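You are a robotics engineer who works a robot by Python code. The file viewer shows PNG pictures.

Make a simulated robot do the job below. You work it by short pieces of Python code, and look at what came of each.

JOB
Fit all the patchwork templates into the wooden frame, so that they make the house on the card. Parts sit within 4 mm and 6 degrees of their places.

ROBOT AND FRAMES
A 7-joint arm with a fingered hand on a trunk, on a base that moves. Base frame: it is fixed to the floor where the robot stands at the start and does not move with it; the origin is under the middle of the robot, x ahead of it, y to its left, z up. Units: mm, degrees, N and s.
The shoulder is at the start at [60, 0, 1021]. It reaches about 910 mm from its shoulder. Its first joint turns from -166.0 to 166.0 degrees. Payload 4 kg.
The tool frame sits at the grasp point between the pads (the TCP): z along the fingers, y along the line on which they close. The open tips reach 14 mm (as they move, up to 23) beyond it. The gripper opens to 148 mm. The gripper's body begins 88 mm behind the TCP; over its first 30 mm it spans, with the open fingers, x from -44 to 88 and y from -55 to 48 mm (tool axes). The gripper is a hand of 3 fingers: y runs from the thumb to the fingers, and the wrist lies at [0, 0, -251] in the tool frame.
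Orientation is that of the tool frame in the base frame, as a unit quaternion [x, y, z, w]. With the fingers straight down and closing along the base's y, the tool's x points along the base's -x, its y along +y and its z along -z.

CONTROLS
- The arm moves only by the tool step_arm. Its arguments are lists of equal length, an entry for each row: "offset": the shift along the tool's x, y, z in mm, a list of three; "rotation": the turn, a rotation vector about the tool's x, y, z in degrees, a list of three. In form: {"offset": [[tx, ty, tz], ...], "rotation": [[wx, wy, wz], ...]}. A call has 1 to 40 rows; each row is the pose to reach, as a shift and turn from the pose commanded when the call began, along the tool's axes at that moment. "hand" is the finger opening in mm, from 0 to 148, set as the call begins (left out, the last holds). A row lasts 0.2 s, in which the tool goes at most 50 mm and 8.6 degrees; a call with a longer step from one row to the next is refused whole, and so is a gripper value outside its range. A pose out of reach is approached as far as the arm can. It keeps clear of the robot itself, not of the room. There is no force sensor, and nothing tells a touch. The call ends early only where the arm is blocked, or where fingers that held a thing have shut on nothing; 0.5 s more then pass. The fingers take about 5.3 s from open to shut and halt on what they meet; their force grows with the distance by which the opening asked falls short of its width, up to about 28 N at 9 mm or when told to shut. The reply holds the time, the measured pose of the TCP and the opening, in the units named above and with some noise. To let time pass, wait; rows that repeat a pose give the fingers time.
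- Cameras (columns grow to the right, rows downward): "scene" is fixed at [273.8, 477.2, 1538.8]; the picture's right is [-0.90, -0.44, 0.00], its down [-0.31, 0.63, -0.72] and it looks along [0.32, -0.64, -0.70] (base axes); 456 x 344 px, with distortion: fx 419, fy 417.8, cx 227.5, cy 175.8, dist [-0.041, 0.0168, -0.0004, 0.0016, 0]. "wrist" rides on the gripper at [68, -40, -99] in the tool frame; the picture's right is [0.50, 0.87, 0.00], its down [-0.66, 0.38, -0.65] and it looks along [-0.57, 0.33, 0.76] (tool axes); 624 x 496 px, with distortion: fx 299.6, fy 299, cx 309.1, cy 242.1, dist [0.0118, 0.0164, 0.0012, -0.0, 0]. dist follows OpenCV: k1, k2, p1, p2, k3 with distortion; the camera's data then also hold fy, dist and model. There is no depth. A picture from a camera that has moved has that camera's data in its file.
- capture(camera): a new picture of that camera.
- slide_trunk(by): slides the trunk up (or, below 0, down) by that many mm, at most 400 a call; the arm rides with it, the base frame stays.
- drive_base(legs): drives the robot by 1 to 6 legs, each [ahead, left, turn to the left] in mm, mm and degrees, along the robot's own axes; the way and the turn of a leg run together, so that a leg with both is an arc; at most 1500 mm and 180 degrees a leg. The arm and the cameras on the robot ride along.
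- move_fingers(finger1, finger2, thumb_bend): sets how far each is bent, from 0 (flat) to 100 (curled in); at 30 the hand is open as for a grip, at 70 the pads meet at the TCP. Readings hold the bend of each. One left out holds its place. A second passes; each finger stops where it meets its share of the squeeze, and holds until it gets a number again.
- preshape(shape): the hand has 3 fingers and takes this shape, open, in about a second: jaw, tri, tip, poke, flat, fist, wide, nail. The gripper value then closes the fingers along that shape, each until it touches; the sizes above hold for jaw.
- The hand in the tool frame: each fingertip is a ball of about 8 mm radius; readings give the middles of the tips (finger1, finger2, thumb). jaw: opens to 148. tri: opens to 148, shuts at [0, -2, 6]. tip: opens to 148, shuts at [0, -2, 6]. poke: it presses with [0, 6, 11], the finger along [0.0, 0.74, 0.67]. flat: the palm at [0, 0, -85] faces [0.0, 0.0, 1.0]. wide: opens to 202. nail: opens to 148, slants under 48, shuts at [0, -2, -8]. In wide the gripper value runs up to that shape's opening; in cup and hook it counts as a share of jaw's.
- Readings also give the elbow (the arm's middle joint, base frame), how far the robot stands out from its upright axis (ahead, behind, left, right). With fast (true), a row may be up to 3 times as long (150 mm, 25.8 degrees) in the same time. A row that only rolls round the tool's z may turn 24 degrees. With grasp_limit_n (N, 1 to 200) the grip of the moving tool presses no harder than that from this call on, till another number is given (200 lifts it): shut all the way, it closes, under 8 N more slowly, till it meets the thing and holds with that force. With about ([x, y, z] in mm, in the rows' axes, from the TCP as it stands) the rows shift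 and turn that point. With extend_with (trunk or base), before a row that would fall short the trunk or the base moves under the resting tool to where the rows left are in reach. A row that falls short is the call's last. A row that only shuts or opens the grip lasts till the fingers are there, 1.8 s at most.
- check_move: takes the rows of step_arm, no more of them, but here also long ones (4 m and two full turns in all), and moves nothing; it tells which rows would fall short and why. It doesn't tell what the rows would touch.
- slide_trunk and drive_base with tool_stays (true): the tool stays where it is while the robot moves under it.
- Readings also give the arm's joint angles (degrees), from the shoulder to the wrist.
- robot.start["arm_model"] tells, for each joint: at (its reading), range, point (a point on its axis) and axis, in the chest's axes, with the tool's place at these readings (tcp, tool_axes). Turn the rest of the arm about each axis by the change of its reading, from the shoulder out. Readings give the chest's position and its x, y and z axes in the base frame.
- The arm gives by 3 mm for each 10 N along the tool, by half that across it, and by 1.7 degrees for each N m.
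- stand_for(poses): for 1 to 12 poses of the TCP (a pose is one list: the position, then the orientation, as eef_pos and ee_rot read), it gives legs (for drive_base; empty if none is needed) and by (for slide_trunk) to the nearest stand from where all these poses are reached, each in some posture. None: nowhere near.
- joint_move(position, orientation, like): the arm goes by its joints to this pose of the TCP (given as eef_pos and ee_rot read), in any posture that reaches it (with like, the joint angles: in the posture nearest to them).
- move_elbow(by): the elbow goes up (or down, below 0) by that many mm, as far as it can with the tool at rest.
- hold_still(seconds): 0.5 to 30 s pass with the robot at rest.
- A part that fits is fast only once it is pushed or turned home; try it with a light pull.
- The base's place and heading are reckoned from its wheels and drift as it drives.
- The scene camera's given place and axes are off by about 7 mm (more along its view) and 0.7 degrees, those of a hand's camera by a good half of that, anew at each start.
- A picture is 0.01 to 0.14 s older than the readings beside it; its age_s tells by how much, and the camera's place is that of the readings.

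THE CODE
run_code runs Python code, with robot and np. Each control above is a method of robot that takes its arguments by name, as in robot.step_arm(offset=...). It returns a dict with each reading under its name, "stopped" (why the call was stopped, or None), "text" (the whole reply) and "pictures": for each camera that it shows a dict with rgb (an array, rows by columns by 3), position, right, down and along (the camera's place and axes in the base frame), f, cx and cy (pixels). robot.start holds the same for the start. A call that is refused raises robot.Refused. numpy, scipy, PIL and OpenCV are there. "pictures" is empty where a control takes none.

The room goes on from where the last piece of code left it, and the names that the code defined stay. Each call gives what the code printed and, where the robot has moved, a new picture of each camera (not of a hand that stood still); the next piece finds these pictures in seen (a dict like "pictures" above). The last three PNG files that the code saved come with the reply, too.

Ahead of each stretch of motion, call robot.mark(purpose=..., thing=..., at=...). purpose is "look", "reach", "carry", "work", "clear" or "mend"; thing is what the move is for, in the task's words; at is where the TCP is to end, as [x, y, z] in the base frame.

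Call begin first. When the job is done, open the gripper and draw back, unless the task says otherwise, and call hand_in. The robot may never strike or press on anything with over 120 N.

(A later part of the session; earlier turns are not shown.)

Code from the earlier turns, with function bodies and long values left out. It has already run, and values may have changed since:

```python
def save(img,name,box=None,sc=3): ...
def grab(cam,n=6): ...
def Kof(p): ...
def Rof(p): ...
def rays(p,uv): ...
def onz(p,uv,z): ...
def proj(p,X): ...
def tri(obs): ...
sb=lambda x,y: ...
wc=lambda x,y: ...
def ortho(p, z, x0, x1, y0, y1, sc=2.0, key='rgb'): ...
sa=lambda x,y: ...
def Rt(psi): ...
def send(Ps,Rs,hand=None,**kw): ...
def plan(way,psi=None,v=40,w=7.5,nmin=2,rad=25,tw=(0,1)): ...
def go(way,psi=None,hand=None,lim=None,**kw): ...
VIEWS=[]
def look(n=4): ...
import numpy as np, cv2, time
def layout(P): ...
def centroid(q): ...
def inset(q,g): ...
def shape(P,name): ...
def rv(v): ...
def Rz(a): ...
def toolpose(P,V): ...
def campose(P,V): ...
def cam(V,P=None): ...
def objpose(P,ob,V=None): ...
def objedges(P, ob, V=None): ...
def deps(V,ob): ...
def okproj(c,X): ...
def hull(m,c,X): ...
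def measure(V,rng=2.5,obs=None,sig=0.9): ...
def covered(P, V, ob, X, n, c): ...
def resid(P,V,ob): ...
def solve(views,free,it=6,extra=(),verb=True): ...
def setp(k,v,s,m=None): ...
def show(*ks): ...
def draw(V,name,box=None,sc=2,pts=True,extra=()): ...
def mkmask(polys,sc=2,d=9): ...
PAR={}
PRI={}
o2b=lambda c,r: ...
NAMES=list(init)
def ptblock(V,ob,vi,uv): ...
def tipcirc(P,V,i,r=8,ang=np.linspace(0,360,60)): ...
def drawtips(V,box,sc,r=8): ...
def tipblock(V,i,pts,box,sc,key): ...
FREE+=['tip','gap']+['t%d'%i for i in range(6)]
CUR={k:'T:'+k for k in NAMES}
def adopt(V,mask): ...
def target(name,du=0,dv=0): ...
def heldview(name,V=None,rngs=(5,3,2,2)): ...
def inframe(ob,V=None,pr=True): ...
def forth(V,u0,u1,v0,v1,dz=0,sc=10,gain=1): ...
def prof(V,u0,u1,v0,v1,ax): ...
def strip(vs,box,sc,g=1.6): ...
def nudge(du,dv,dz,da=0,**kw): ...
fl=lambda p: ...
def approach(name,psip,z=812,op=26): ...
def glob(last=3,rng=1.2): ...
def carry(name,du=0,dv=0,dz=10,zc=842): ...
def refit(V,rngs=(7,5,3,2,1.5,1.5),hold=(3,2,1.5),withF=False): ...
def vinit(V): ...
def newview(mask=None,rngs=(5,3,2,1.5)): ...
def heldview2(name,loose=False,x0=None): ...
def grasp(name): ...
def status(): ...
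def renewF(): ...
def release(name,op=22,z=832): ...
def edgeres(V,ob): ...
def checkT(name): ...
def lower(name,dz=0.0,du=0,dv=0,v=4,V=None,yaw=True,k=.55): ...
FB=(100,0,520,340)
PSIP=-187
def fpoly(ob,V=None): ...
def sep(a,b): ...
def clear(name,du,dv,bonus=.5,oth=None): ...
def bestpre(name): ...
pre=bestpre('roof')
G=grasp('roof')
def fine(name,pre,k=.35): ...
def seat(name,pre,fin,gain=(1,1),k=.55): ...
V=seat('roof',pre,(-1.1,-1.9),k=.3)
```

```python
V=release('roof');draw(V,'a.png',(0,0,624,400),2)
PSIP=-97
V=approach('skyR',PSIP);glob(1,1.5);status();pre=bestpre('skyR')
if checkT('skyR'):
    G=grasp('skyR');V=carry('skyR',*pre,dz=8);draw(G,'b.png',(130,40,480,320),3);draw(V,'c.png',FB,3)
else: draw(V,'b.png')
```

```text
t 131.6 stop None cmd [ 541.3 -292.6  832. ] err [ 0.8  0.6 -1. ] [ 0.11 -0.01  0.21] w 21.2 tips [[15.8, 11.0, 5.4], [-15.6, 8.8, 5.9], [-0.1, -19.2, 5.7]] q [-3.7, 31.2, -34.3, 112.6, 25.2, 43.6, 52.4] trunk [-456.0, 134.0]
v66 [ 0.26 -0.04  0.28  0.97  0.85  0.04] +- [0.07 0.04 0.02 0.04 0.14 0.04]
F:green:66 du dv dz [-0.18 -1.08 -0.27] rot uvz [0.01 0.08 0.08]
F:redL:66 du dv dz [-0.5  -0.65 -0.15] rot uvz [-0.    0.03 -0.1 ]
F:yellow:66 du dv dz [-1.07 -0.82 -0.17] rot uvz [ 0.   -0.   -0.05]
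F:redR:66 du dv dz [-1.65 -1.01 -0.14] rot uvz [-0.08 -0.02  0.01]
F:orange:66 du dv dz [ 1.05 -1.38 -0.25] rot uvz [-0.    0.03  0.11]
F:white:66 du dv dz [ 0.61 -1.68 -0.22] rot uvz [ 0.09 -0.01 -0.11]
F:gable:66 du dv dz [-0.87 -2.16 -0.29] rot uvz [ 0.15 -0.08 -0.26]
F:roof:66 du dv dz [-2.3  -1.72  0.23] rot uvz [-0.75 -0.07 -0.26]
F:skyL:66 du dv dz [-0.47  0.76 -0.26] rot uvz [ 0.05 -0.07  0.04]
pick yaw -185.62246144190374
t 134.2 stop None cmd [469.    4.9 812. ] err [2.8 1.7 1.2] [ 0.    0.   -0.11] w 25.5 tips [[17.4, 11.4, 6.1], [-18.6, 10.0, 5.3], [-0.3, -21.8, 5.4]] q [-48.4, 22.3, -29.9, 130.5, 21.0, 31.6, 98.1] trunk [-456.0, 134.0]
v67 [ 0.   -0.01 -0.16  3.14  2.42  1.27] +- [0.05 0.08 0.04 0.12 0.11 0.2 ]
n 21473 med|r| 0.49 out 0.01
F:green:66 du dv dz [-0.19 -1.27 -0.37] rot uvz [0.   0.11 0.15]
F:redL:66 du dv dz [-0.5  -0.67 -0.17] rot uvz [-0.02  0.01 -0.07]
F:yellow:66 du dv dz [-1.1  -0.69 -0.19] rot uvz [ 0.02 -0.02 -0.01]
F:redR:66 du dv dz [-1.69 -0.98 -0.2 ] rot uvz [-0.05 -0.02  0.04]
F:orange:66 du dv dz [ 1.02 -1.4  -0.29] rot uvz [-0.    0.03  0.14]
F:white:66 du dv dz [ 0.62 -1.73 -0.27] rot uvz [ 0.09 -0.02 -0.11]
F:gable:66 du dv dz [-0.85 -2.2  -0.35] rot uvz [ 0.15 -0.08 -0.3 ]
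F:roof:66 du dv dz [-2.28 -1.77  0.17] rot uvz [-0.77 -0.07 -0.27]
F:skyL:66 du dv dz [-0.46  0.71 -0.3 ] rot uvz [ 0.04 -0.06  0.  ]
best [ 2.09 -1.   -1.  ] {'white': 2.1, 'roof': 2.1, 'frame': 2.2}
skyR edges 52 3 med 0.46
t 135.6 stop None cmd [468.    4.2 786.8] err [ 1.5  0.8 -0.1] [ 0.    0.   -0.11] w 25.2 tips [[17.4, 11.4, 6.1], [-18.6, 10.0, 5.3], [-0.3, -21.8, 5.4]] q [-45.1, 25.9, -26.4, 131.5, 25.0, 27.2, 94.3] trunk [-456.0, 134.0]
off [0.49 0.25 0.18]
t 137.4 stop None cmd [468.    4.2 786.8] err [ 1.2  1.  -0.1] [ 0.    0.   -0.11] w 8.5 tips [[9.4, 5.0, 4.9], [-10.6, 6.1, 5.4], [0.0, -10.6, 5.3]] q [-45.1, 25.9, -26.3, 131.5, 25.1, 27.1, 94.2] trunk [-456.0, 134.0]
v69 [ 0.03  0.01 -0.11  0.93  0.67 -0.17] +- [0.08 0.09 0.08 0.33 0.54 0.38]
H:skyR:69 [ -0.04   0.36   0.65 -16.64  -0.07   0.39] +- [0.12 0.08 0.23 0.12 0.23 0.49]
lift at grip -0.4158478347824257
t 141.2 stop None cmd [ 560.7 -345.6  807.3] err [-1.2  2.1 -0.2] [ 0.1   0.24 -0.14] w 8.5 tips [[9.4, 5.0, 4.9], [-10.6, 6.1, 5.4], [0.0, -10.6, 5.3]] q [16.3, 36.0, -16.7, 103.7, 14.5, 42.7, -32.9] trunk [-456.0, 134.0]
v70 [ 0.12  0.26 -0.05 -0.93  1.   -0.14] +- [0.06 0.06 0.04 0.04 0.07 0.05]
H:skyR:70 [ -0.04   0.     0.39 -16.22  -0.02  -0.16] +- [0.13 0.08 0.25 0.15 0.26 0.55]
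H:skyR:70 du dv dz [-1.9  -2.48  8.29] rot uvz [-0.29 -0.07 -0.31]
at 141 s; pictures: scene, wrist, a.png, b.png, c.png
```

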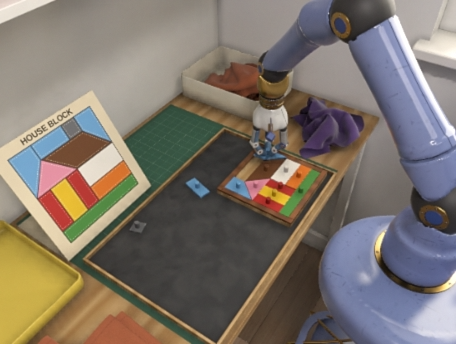

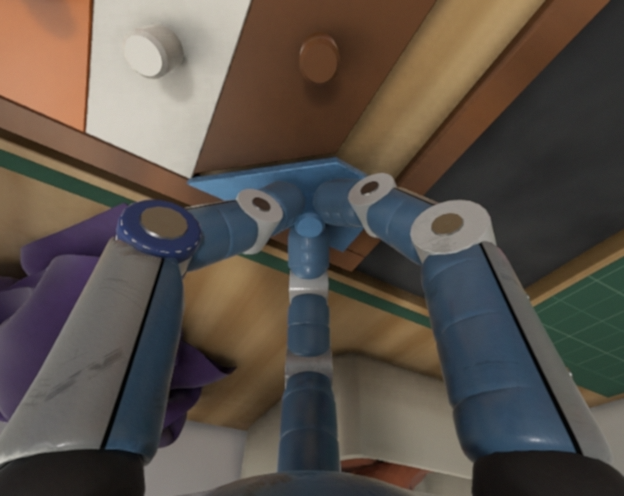

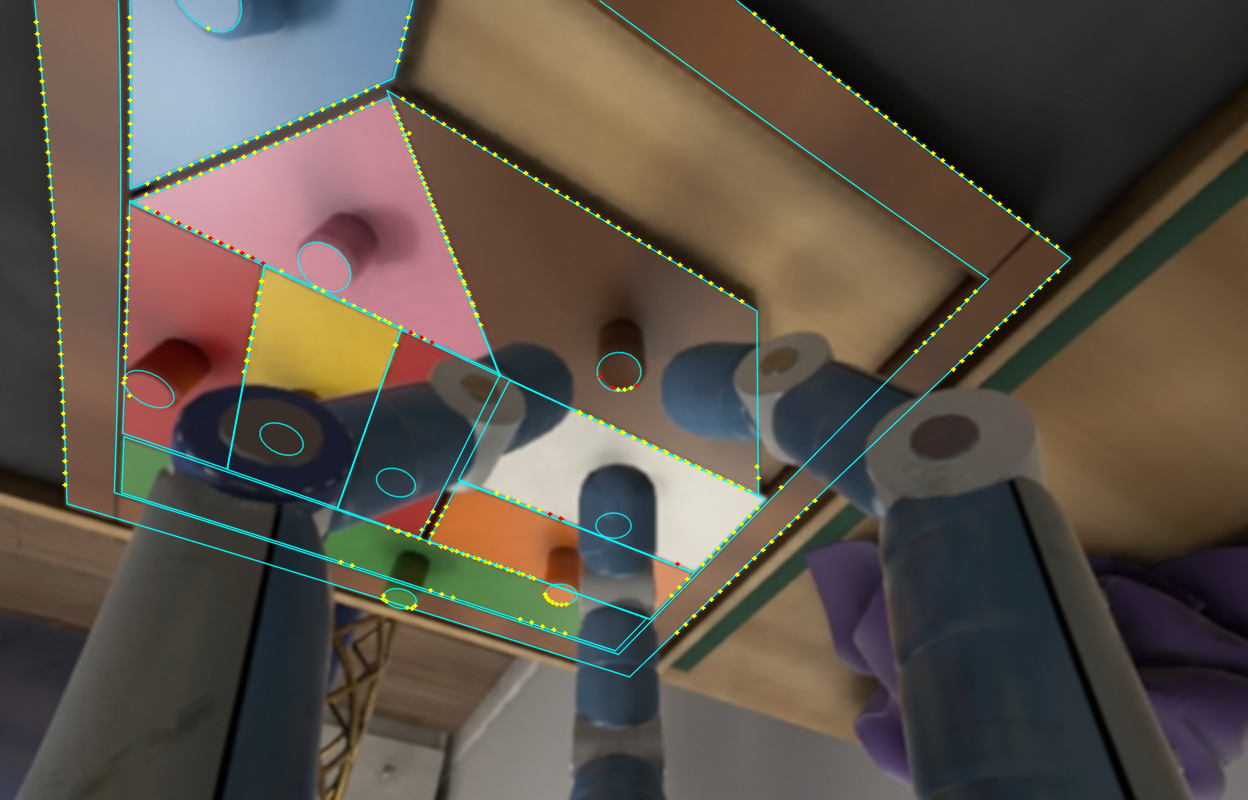

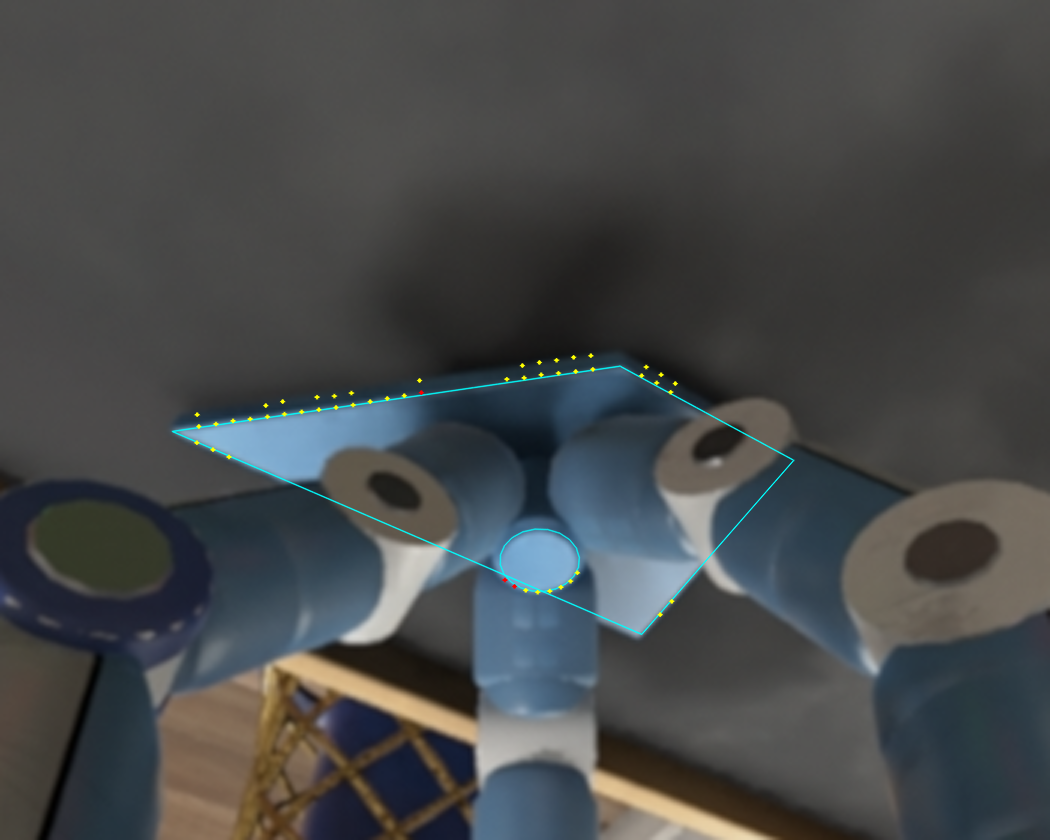

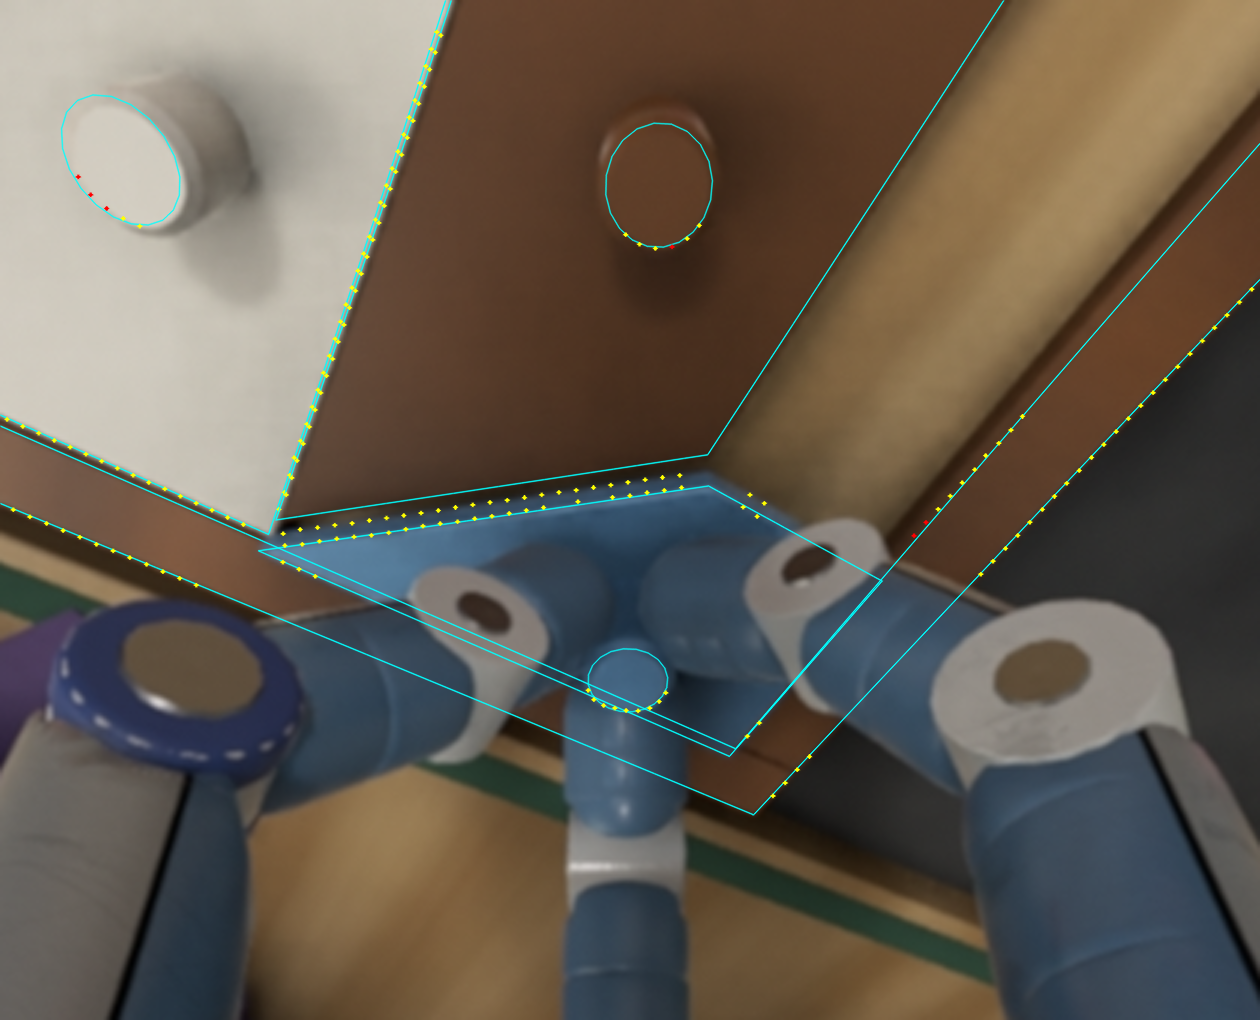

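```python
V=seat('skyR',(-.8,-.8),(.8,.8),k=.4);draw(V,'a.png',FB,3);
```

```text
t 142.6 stop None cmd [ 562.  -346.5  799.4] err [-1.   0.9 -0.6] [0.1  0.24 0.04] w 8.4 tips [[9.4, 5.0, 4.9], [-10.1, 5.1, 6.3], [0.0, -10.6, 5.3]] q [16.6, 37.1, -16.3, 103.3, 14.6, 42.0, -33.4] trunk [-456.0, 134.0]
v71 [ 0.13  0.25  0.08 -0.18  1.03  0.47] +- [0.06 0.05 0.04 0.04 0.07 0.05]
H:skyR:71 [ -0.22  -0.01   0.12 -16.19  -0.08   0.78] +- [0.15 0.08 0.27 0.15 0.24 0.59]
H:skyR:71 du dv dz [-1.47 -0.41  1.06] rot uvz [-0.34  0.87 -0.14]
t 143.3 stop None cmd [ 562.9 -348.9  798.1] err [-0.9  1.2  1.2] [ 0.09  0.08 -0.08] w 8.4 tips [[9.4, 5.0, 4.9], [-9.7, 4.7, 4.9], [0.0, -10.6, 5.3]] q [16.8, 37.4, -16.2, 102.9, 14.7, 42.0, -33.6] trunk [-456.0, 134.0]
v72 [ 0.07  0.17 -0.03 -0.42  2.07  0.7 ] +- [0.06 0.05 0.04 0.04 0.07 0.05]
H:skyR:72 [ -0.16   0.06   0.53 -16.33   0.43   0.32] +- [0.13 0.09 0.25 0.16 0.29 0.59]
H:skyR:72 du dv dz [-0.12  0.53 -0.21] rot uvz [0.25 0.36 0.27]
at 143 s; pictures: scene, wrist, a.png
```

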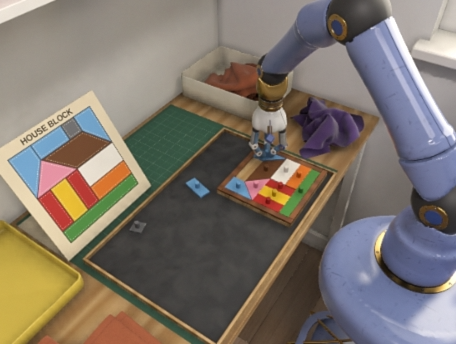

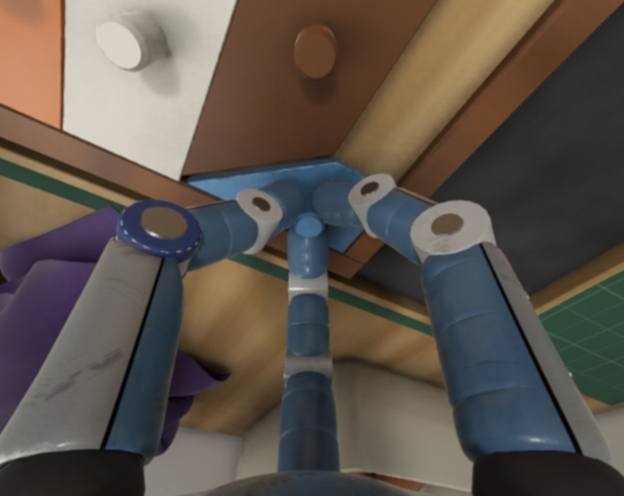

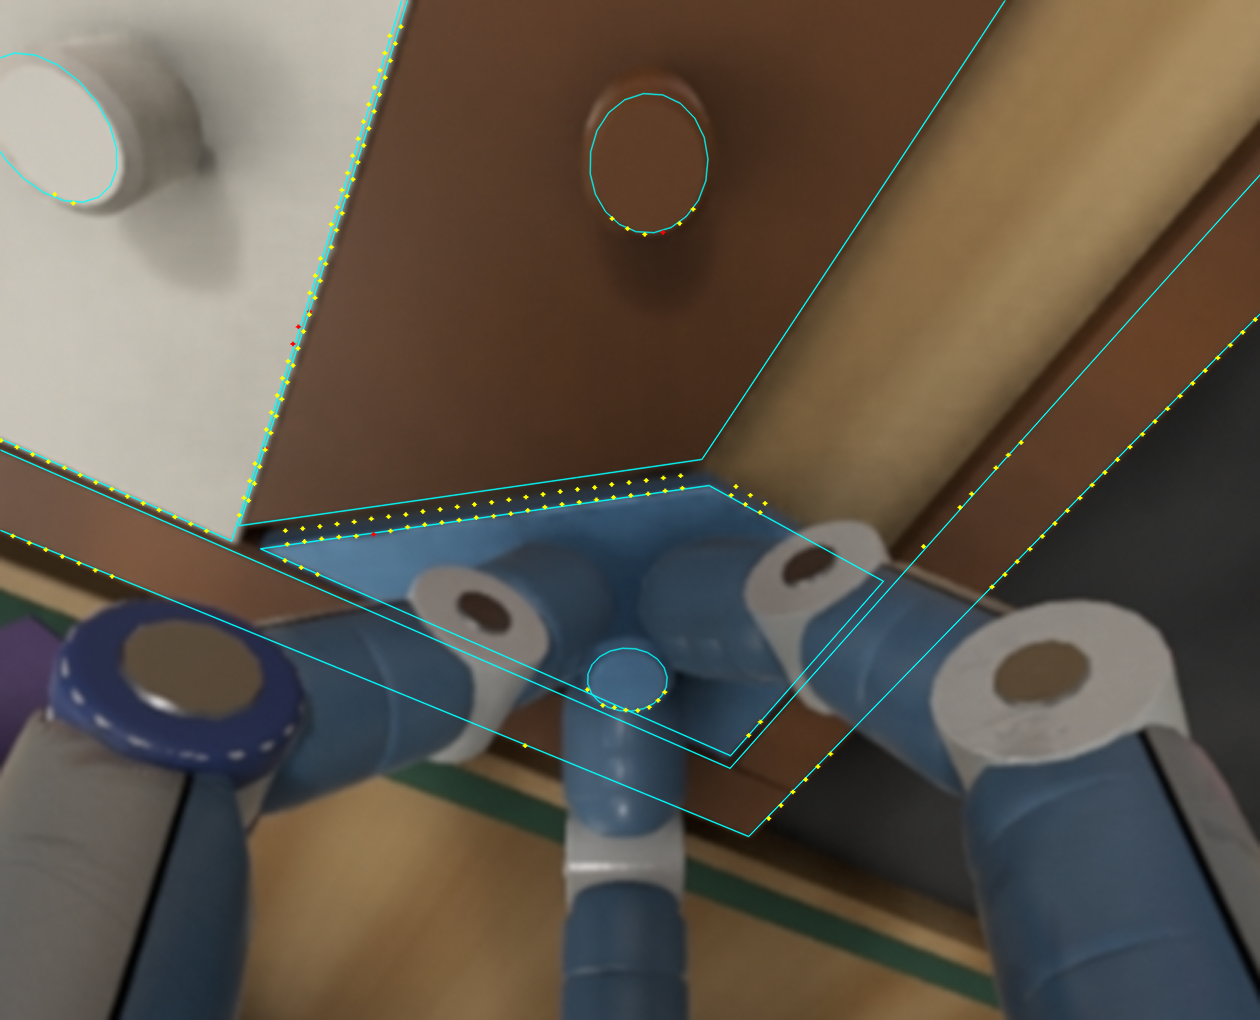

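```python
V=release('skyR');draw(V,'a.png',(0,0,624,400),2)
PSIP=-7
setp('T:skyM:2',PAR['T:skyM']-[0,0,180],[.15,.15,.1]);CUR['skyM']='T:skyM:2';FREE.append('T:skyM:2')
V=approach('skyM',PSIP);glob(1,1.5);pre=bestpre('skyM')
if checkT('skyM'):
    G=grasp('skyM');V=carry('skyM',1.5,pre[1],dz=8);draw(G,'b.png',(130,40,480,320),3);draw(V,'c.png',FB,3)
else: draw(V,'b.png')
```

```text
t 145.6 stop None cmd [ 562.9 -348.9  832. ] err [-0.2  0.4 -0.9] [ 0.09  0.08 -0.08] w 21.3 tips [[15.8, 9.4, 6.6], [-16.5, 9.3, 5.6], [0.3, -19.1, 6.4]] q [16.3, 34.0, -17.2, 101.9, 13.2, 46.3, -32.6] trunk [-456.0, 134.0]
v73 [ 0.11  0.1  -0.05 -0.37 -0.56 -0.55] +- [0.07 0.07 0.05 0.13 0.15 0.18]
F:green:73 du dv dz [-0.27 -1.27 -0.25] rot uvz [-0.    0.01  0.15]
F:redL:73 du dv dz [-0.5  -0.67 -0.25] rot uvz [ 0.    0.   -0.07]
F:yellow:73 du dv dz [-1.1  -0.69 -0.25] rot uvz [ 0.    0.   -0.01]
F:redR:73 du dv dz [-1.69 -0.98 -0.25] rot uvz [0.   0.   0.04]
F:orange:73 du dv dz [ 0.68 -1.81 -0.25] rot uvz [-0.    0.    0.05]
F:white:73 du dv dz [ 0.63 -1.75 -0.28] rot uvz [-0.06 -0.05 -0.22]
F:gable:73 du dv dz [-0.85 -2.2  -0.25] rot uvz [ 0.   0.  -0.3]
F:roof:73 du dv dz [-1.9  -1.92 -0.18] rot uvz [-0.04 -0.01 -0.33]
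F:skyL:73 du dv dz [-0.46  0.71 -0.25] rot uvz [0. 0. 0.]
F:skyR:73 du dv dz [ 0.25  0.56 -0.45] rot uvz [ 0.51 -0.49 -0.2 ]
pick yaw -113.56024583145711
t 147.8 stop None cmd [ 679.8 -168.1  812. ] err [-0.4  0.7 -1.5] [-0.09  0.35  0.3 ] w 25.1 tips [[17.8, 10.1, 6.9], [-18.2, 10.6, 6.3], [0.1, -21.9, 6.2]] q [-6.8, 44.4, -17.9, 87.0, 16.0, 51.3, 6.9] trunk [-456.0, 134.0]
v74 [-0.    0.3   0.1   0.41  1.13 -0.66] +- [0.05 0.07 0.04 0.09 0.09 0.21]
n 22781 med|r| 0.48 out 0.01
best [ 1.62  1.2  -0.6 ] {'gable': 2.9, 'roof': 1.6, 'skyL': 1.8, 'frame': 1.8}
skyM edges 52 3 med 0.45
t 149.1 stop None cmd [ 679.6 -168.4  787.4] err [-0.6  0.6  0.4] [-0.03  0.25  0.3 ] w 25.5 tips [[17.8, 10.1, 6.9], [-18.2, 10.6, 6.3], [0.1, -21.9, 6.2]] q [-6.3, 46.6, -17.2, 87.6, 16.7, 48.5, 6.4] trunk [-456.0, 134.0]
off [-0.1   0.73  0.1 ]
t 150.9 stop None cmd [ 679.6 -168.4  787.4] err [-0.7  0.7  0.1] [-0.13  0.19  0.3 ] w 11.8 tips [[10.4, 4.7, 3.3], [-9.6, 7.2, 5.1], [-1.0, -10.1, 5.6]] q [-6.3, 46.6, -17.1, 87.6, 16.7, 48.4, 6.4] trunk [-456.0, 134.0]
v76 [-0.11  0.13  0.3   0.16  1.26 -0.5 ] +- [0.07 0.07 0.07 0.25 0.2  0.28]
H:skyM:76 [  1.26   1.18 -90.56 -16.51   0.68   0.61] +- [0.14 0.07 0.28 0.12 0.26 0.56]
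lift at grip 0.02258829788240746
t 155.4 stop None cmd [ 584.6 -266.1  807.2] err [-0.5  0.1 -0.8] [ 0.12  0.11 -0.02] w 11.8 tips [[9.0, 5.6, 3.7], [-11.0, 6.5, 4.8], [-0.3, -10.7, 5.3]] q [22.4, 33.9, 4.6, 106.2, -3.9, 40.3, -99.0] trunk [-456.0, 134.0]
v77 [ 0.16  0.04 -0.05 -0.81  0.48 -1.04] +- [0.02 0.04 0.02 0.03 0.02 0.03]
H:skyM:77 [  1.88   0.9  -95.52 -16.37   0.69   0.43] +- [0.23 0.11 0.53 0.17 0.35 0.87]
H:skyM:77 du dv dz [ 1.35 -0.86  7.1 ] rot uvz [-0.54  0.82 -5.01]
at 155 s; pictures: scene, wrist, a.png, b.png, c.png
```

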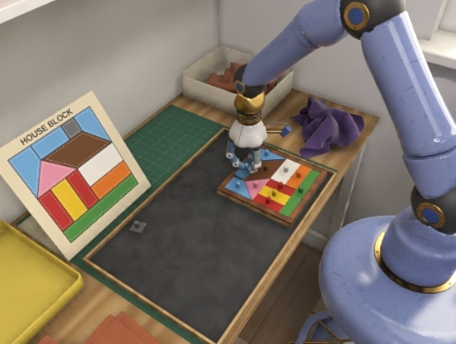

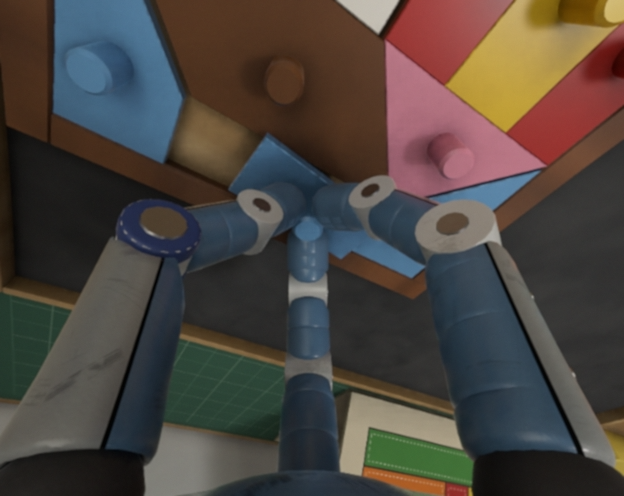

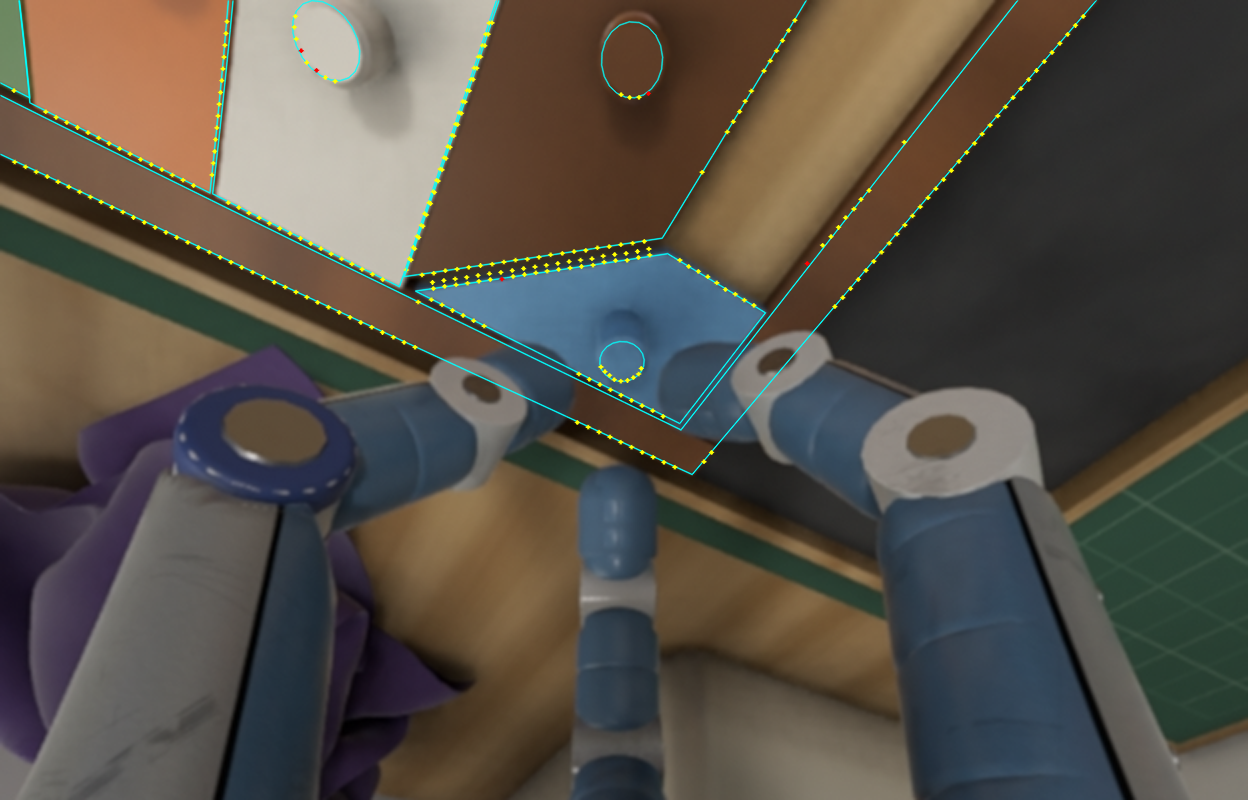

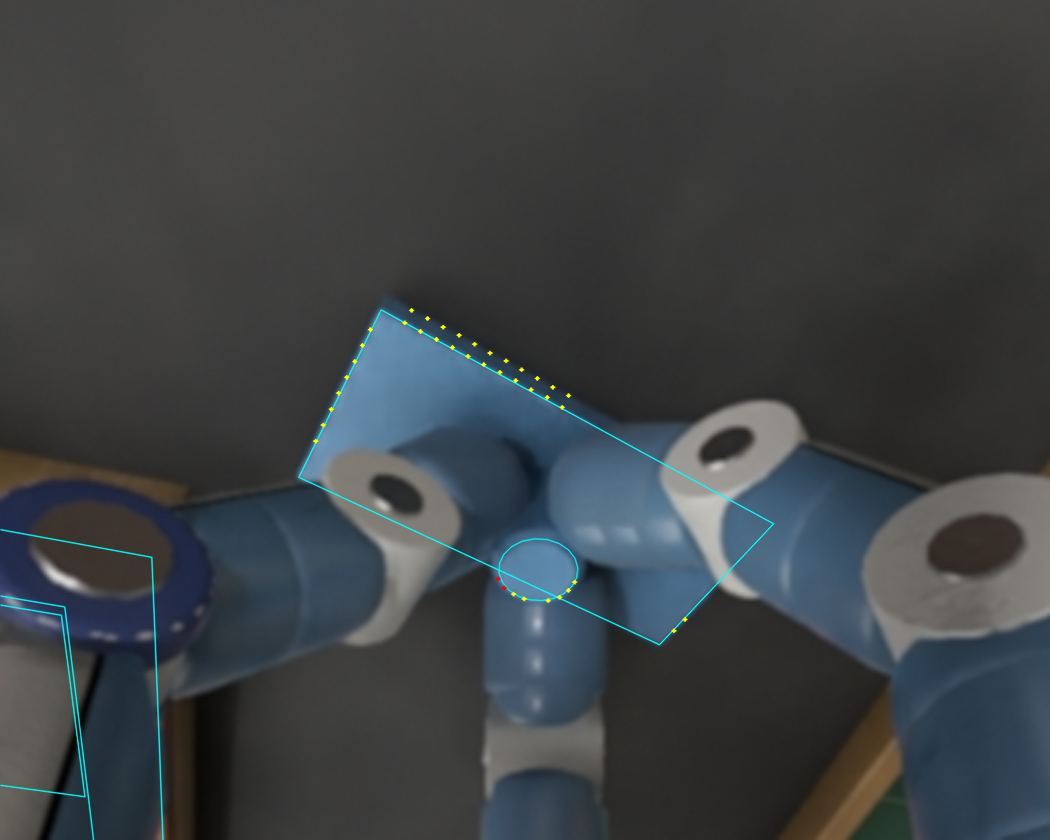

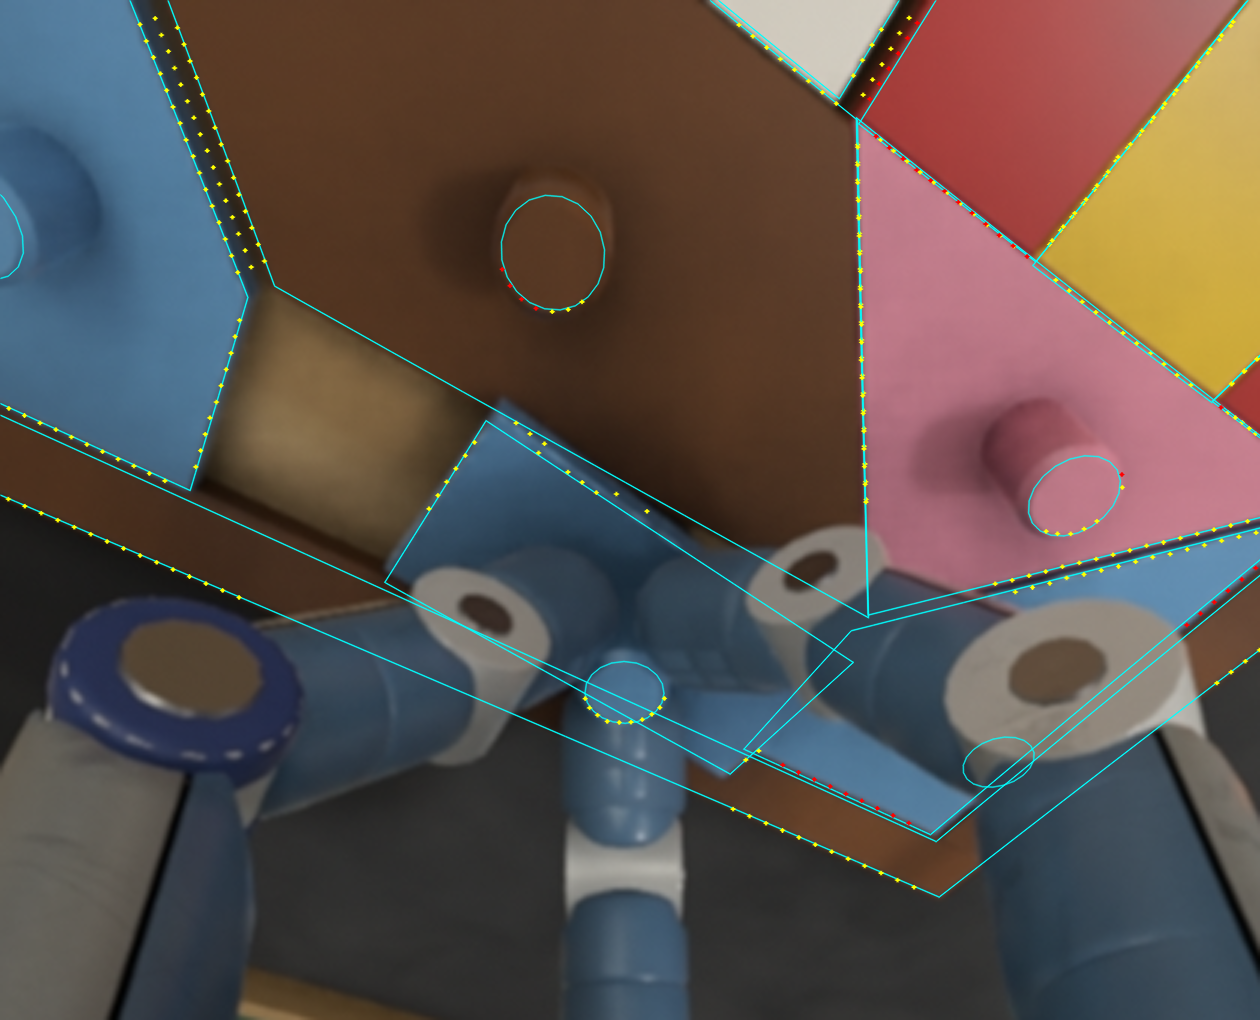

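```python
V=VIEWS[-1];ob=CUR['skyM'];PAR[ob][2]=-97;PRI[ob]=(np.array([1.5,1,-97,-16.5,0,0]),np.array([2,2,5,.2,1.5,1.5]))
refit(V,(1.5,),(3,2,1.5,1.2));show(ob);inframe(ob,V)
V2=dict(V);V2['rgb']=np.clip(V['rgbf']*1.8,0,255).astype(np.uint8)
draw(V2,'a.png',(210,115,390,275),7);save(V2['rgb'],'b.png',(210,115,390,275),7)
```

```text
H:skyM:77 [  1.7    0.98 -98.73 -16.3    1.39   0.61] +- [0.21 0.09 0.38 0.16 0.34 0.84]
H:skyM:77 du dv dz [ 1.27 -1.04  7.17] rot uvz [-0.8   1.49 -8.22]
at 155 s; pictures: a.png, b.png
```

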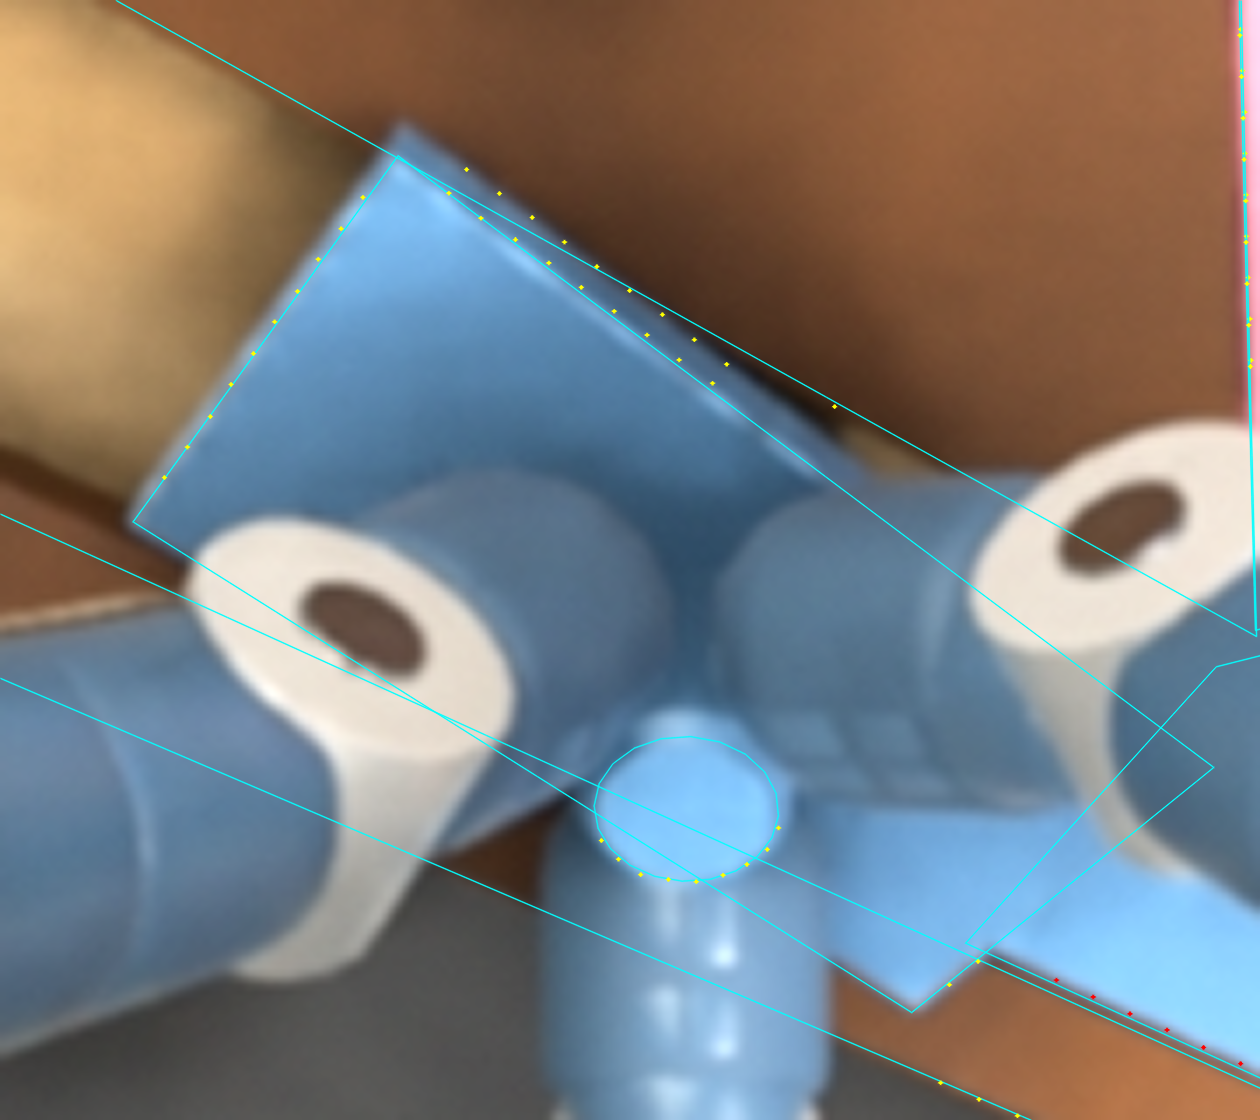

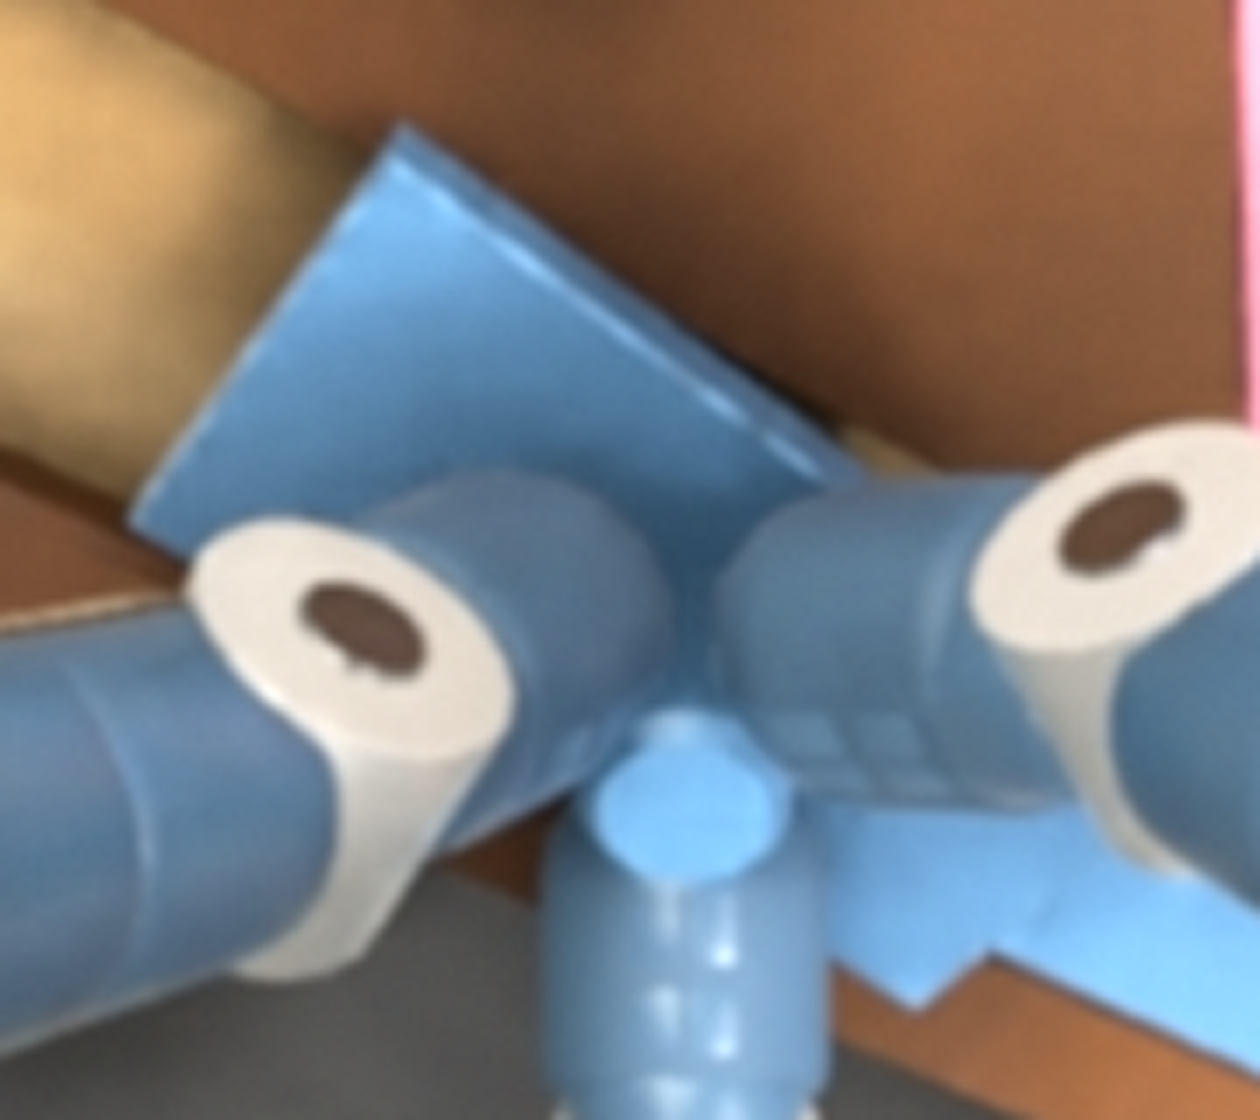

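```python
lower('skyM',dz=6.5,du=1.6,dv=-.6,k=.3);V=heldview2('skyM',True);d,e=inframe(CUR['skyM'],V,False);draw(V,'a.png',(210,115,390,275),6)
if abs(e[2])<1.5:
    V=seat('skyM',(1.6,-.6),(-1.4,-.5),gain=(1,.4),k=.3);draw(V,'b.png',FB,3)
```

```text
t 156.3 stop None cmd [ 584.8 -266.3  806.1] err [ 0.6  1.7 -1.7] [ 0.11  0.12 -0.21] w 11.2 tips [[8.4, 5.1, 4.1], [-11.0, 6.5, 4.8], [-0.3, -10.7, 5.3]] q [24.0, 34.2, 6.6, 106.0, -5.8, 40.4, -105.6] trunk [-456.0, 134.0]
v78 [ 0.08  0.11 -0.25 -0.54  0.32 -1.24] +- [0.02 0.04 0.02 0.03 0.02 0.03]
H:skyM:78 [  1.52   0.98 -98.9  -16.25   1.25   0.51] +- [0.18 0.11 0.4  0.17 0.56 0.71]
H:skyM:78 du dv dz [ 1.44 -0.86  5.94] rot uvz [-0.8   1.22 -0.36]
t 157.2 stop None cmd [ 585.  -266.4  800.3] err [2.  0.4 0.3] [-0.    0.11 -0.11] w 12.1 tips [[8.4, 5.1, 4.1], [-11.0, 6.5, 4.8], [-0.3, -10.7, 5.3]] q [24.0, 34.8, 6.7, 105.9, -6.0, 39.9, -105.8] trunk [-456.0, 134.0]
v79 [ 0.05  0.1  -0.19  0.61  0.85  0.05] +- [0.02 0.04 0.02 0.02 0.02 0.03]
H:skyM:79 [  1.57   0.84 -98.91 -16.27   0.74   0.37] +- [0.19 0.12 0.42 0.18 0.62 0.74]
H:skyM:79 du dv dz [0.97 0.43 1.41] rot uvz [-0.59  0.7   0.05]
t 158.1 stop None cmd [ 584.9 -264.   798.6] err [-0.   0.6 -0.8] [-0.    0.11 -0.07] w 12.1 tips [[9.8, 4.6, 4.5], [-11.0, 6.5, 4.8], [-0.3, -10.7, 5.3]] q [23.7, 34.9, 6.6, 106.2, -6.1, 39.4, -105.5] trunk [-456.0, 134.0]
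v80 [-0.03  0.07 -0.14  0.13  0.08 -0.4 ] +- [0.02 0.03 0.02 0.02 0.02 0.03]
H:skyM:80 [  1.41   0.62 -98.38 -16.3   -0.39   0.09] +- [0.17 0.1  0.35 0.16 0.46 0.73]
H:skyM:80 du dv dz [-0.31 -0.44 -0.78] rot uvz [-0.1  -0.43  0.58]
at 158 s; pictures: scene, wrist, a.png, b.png
```

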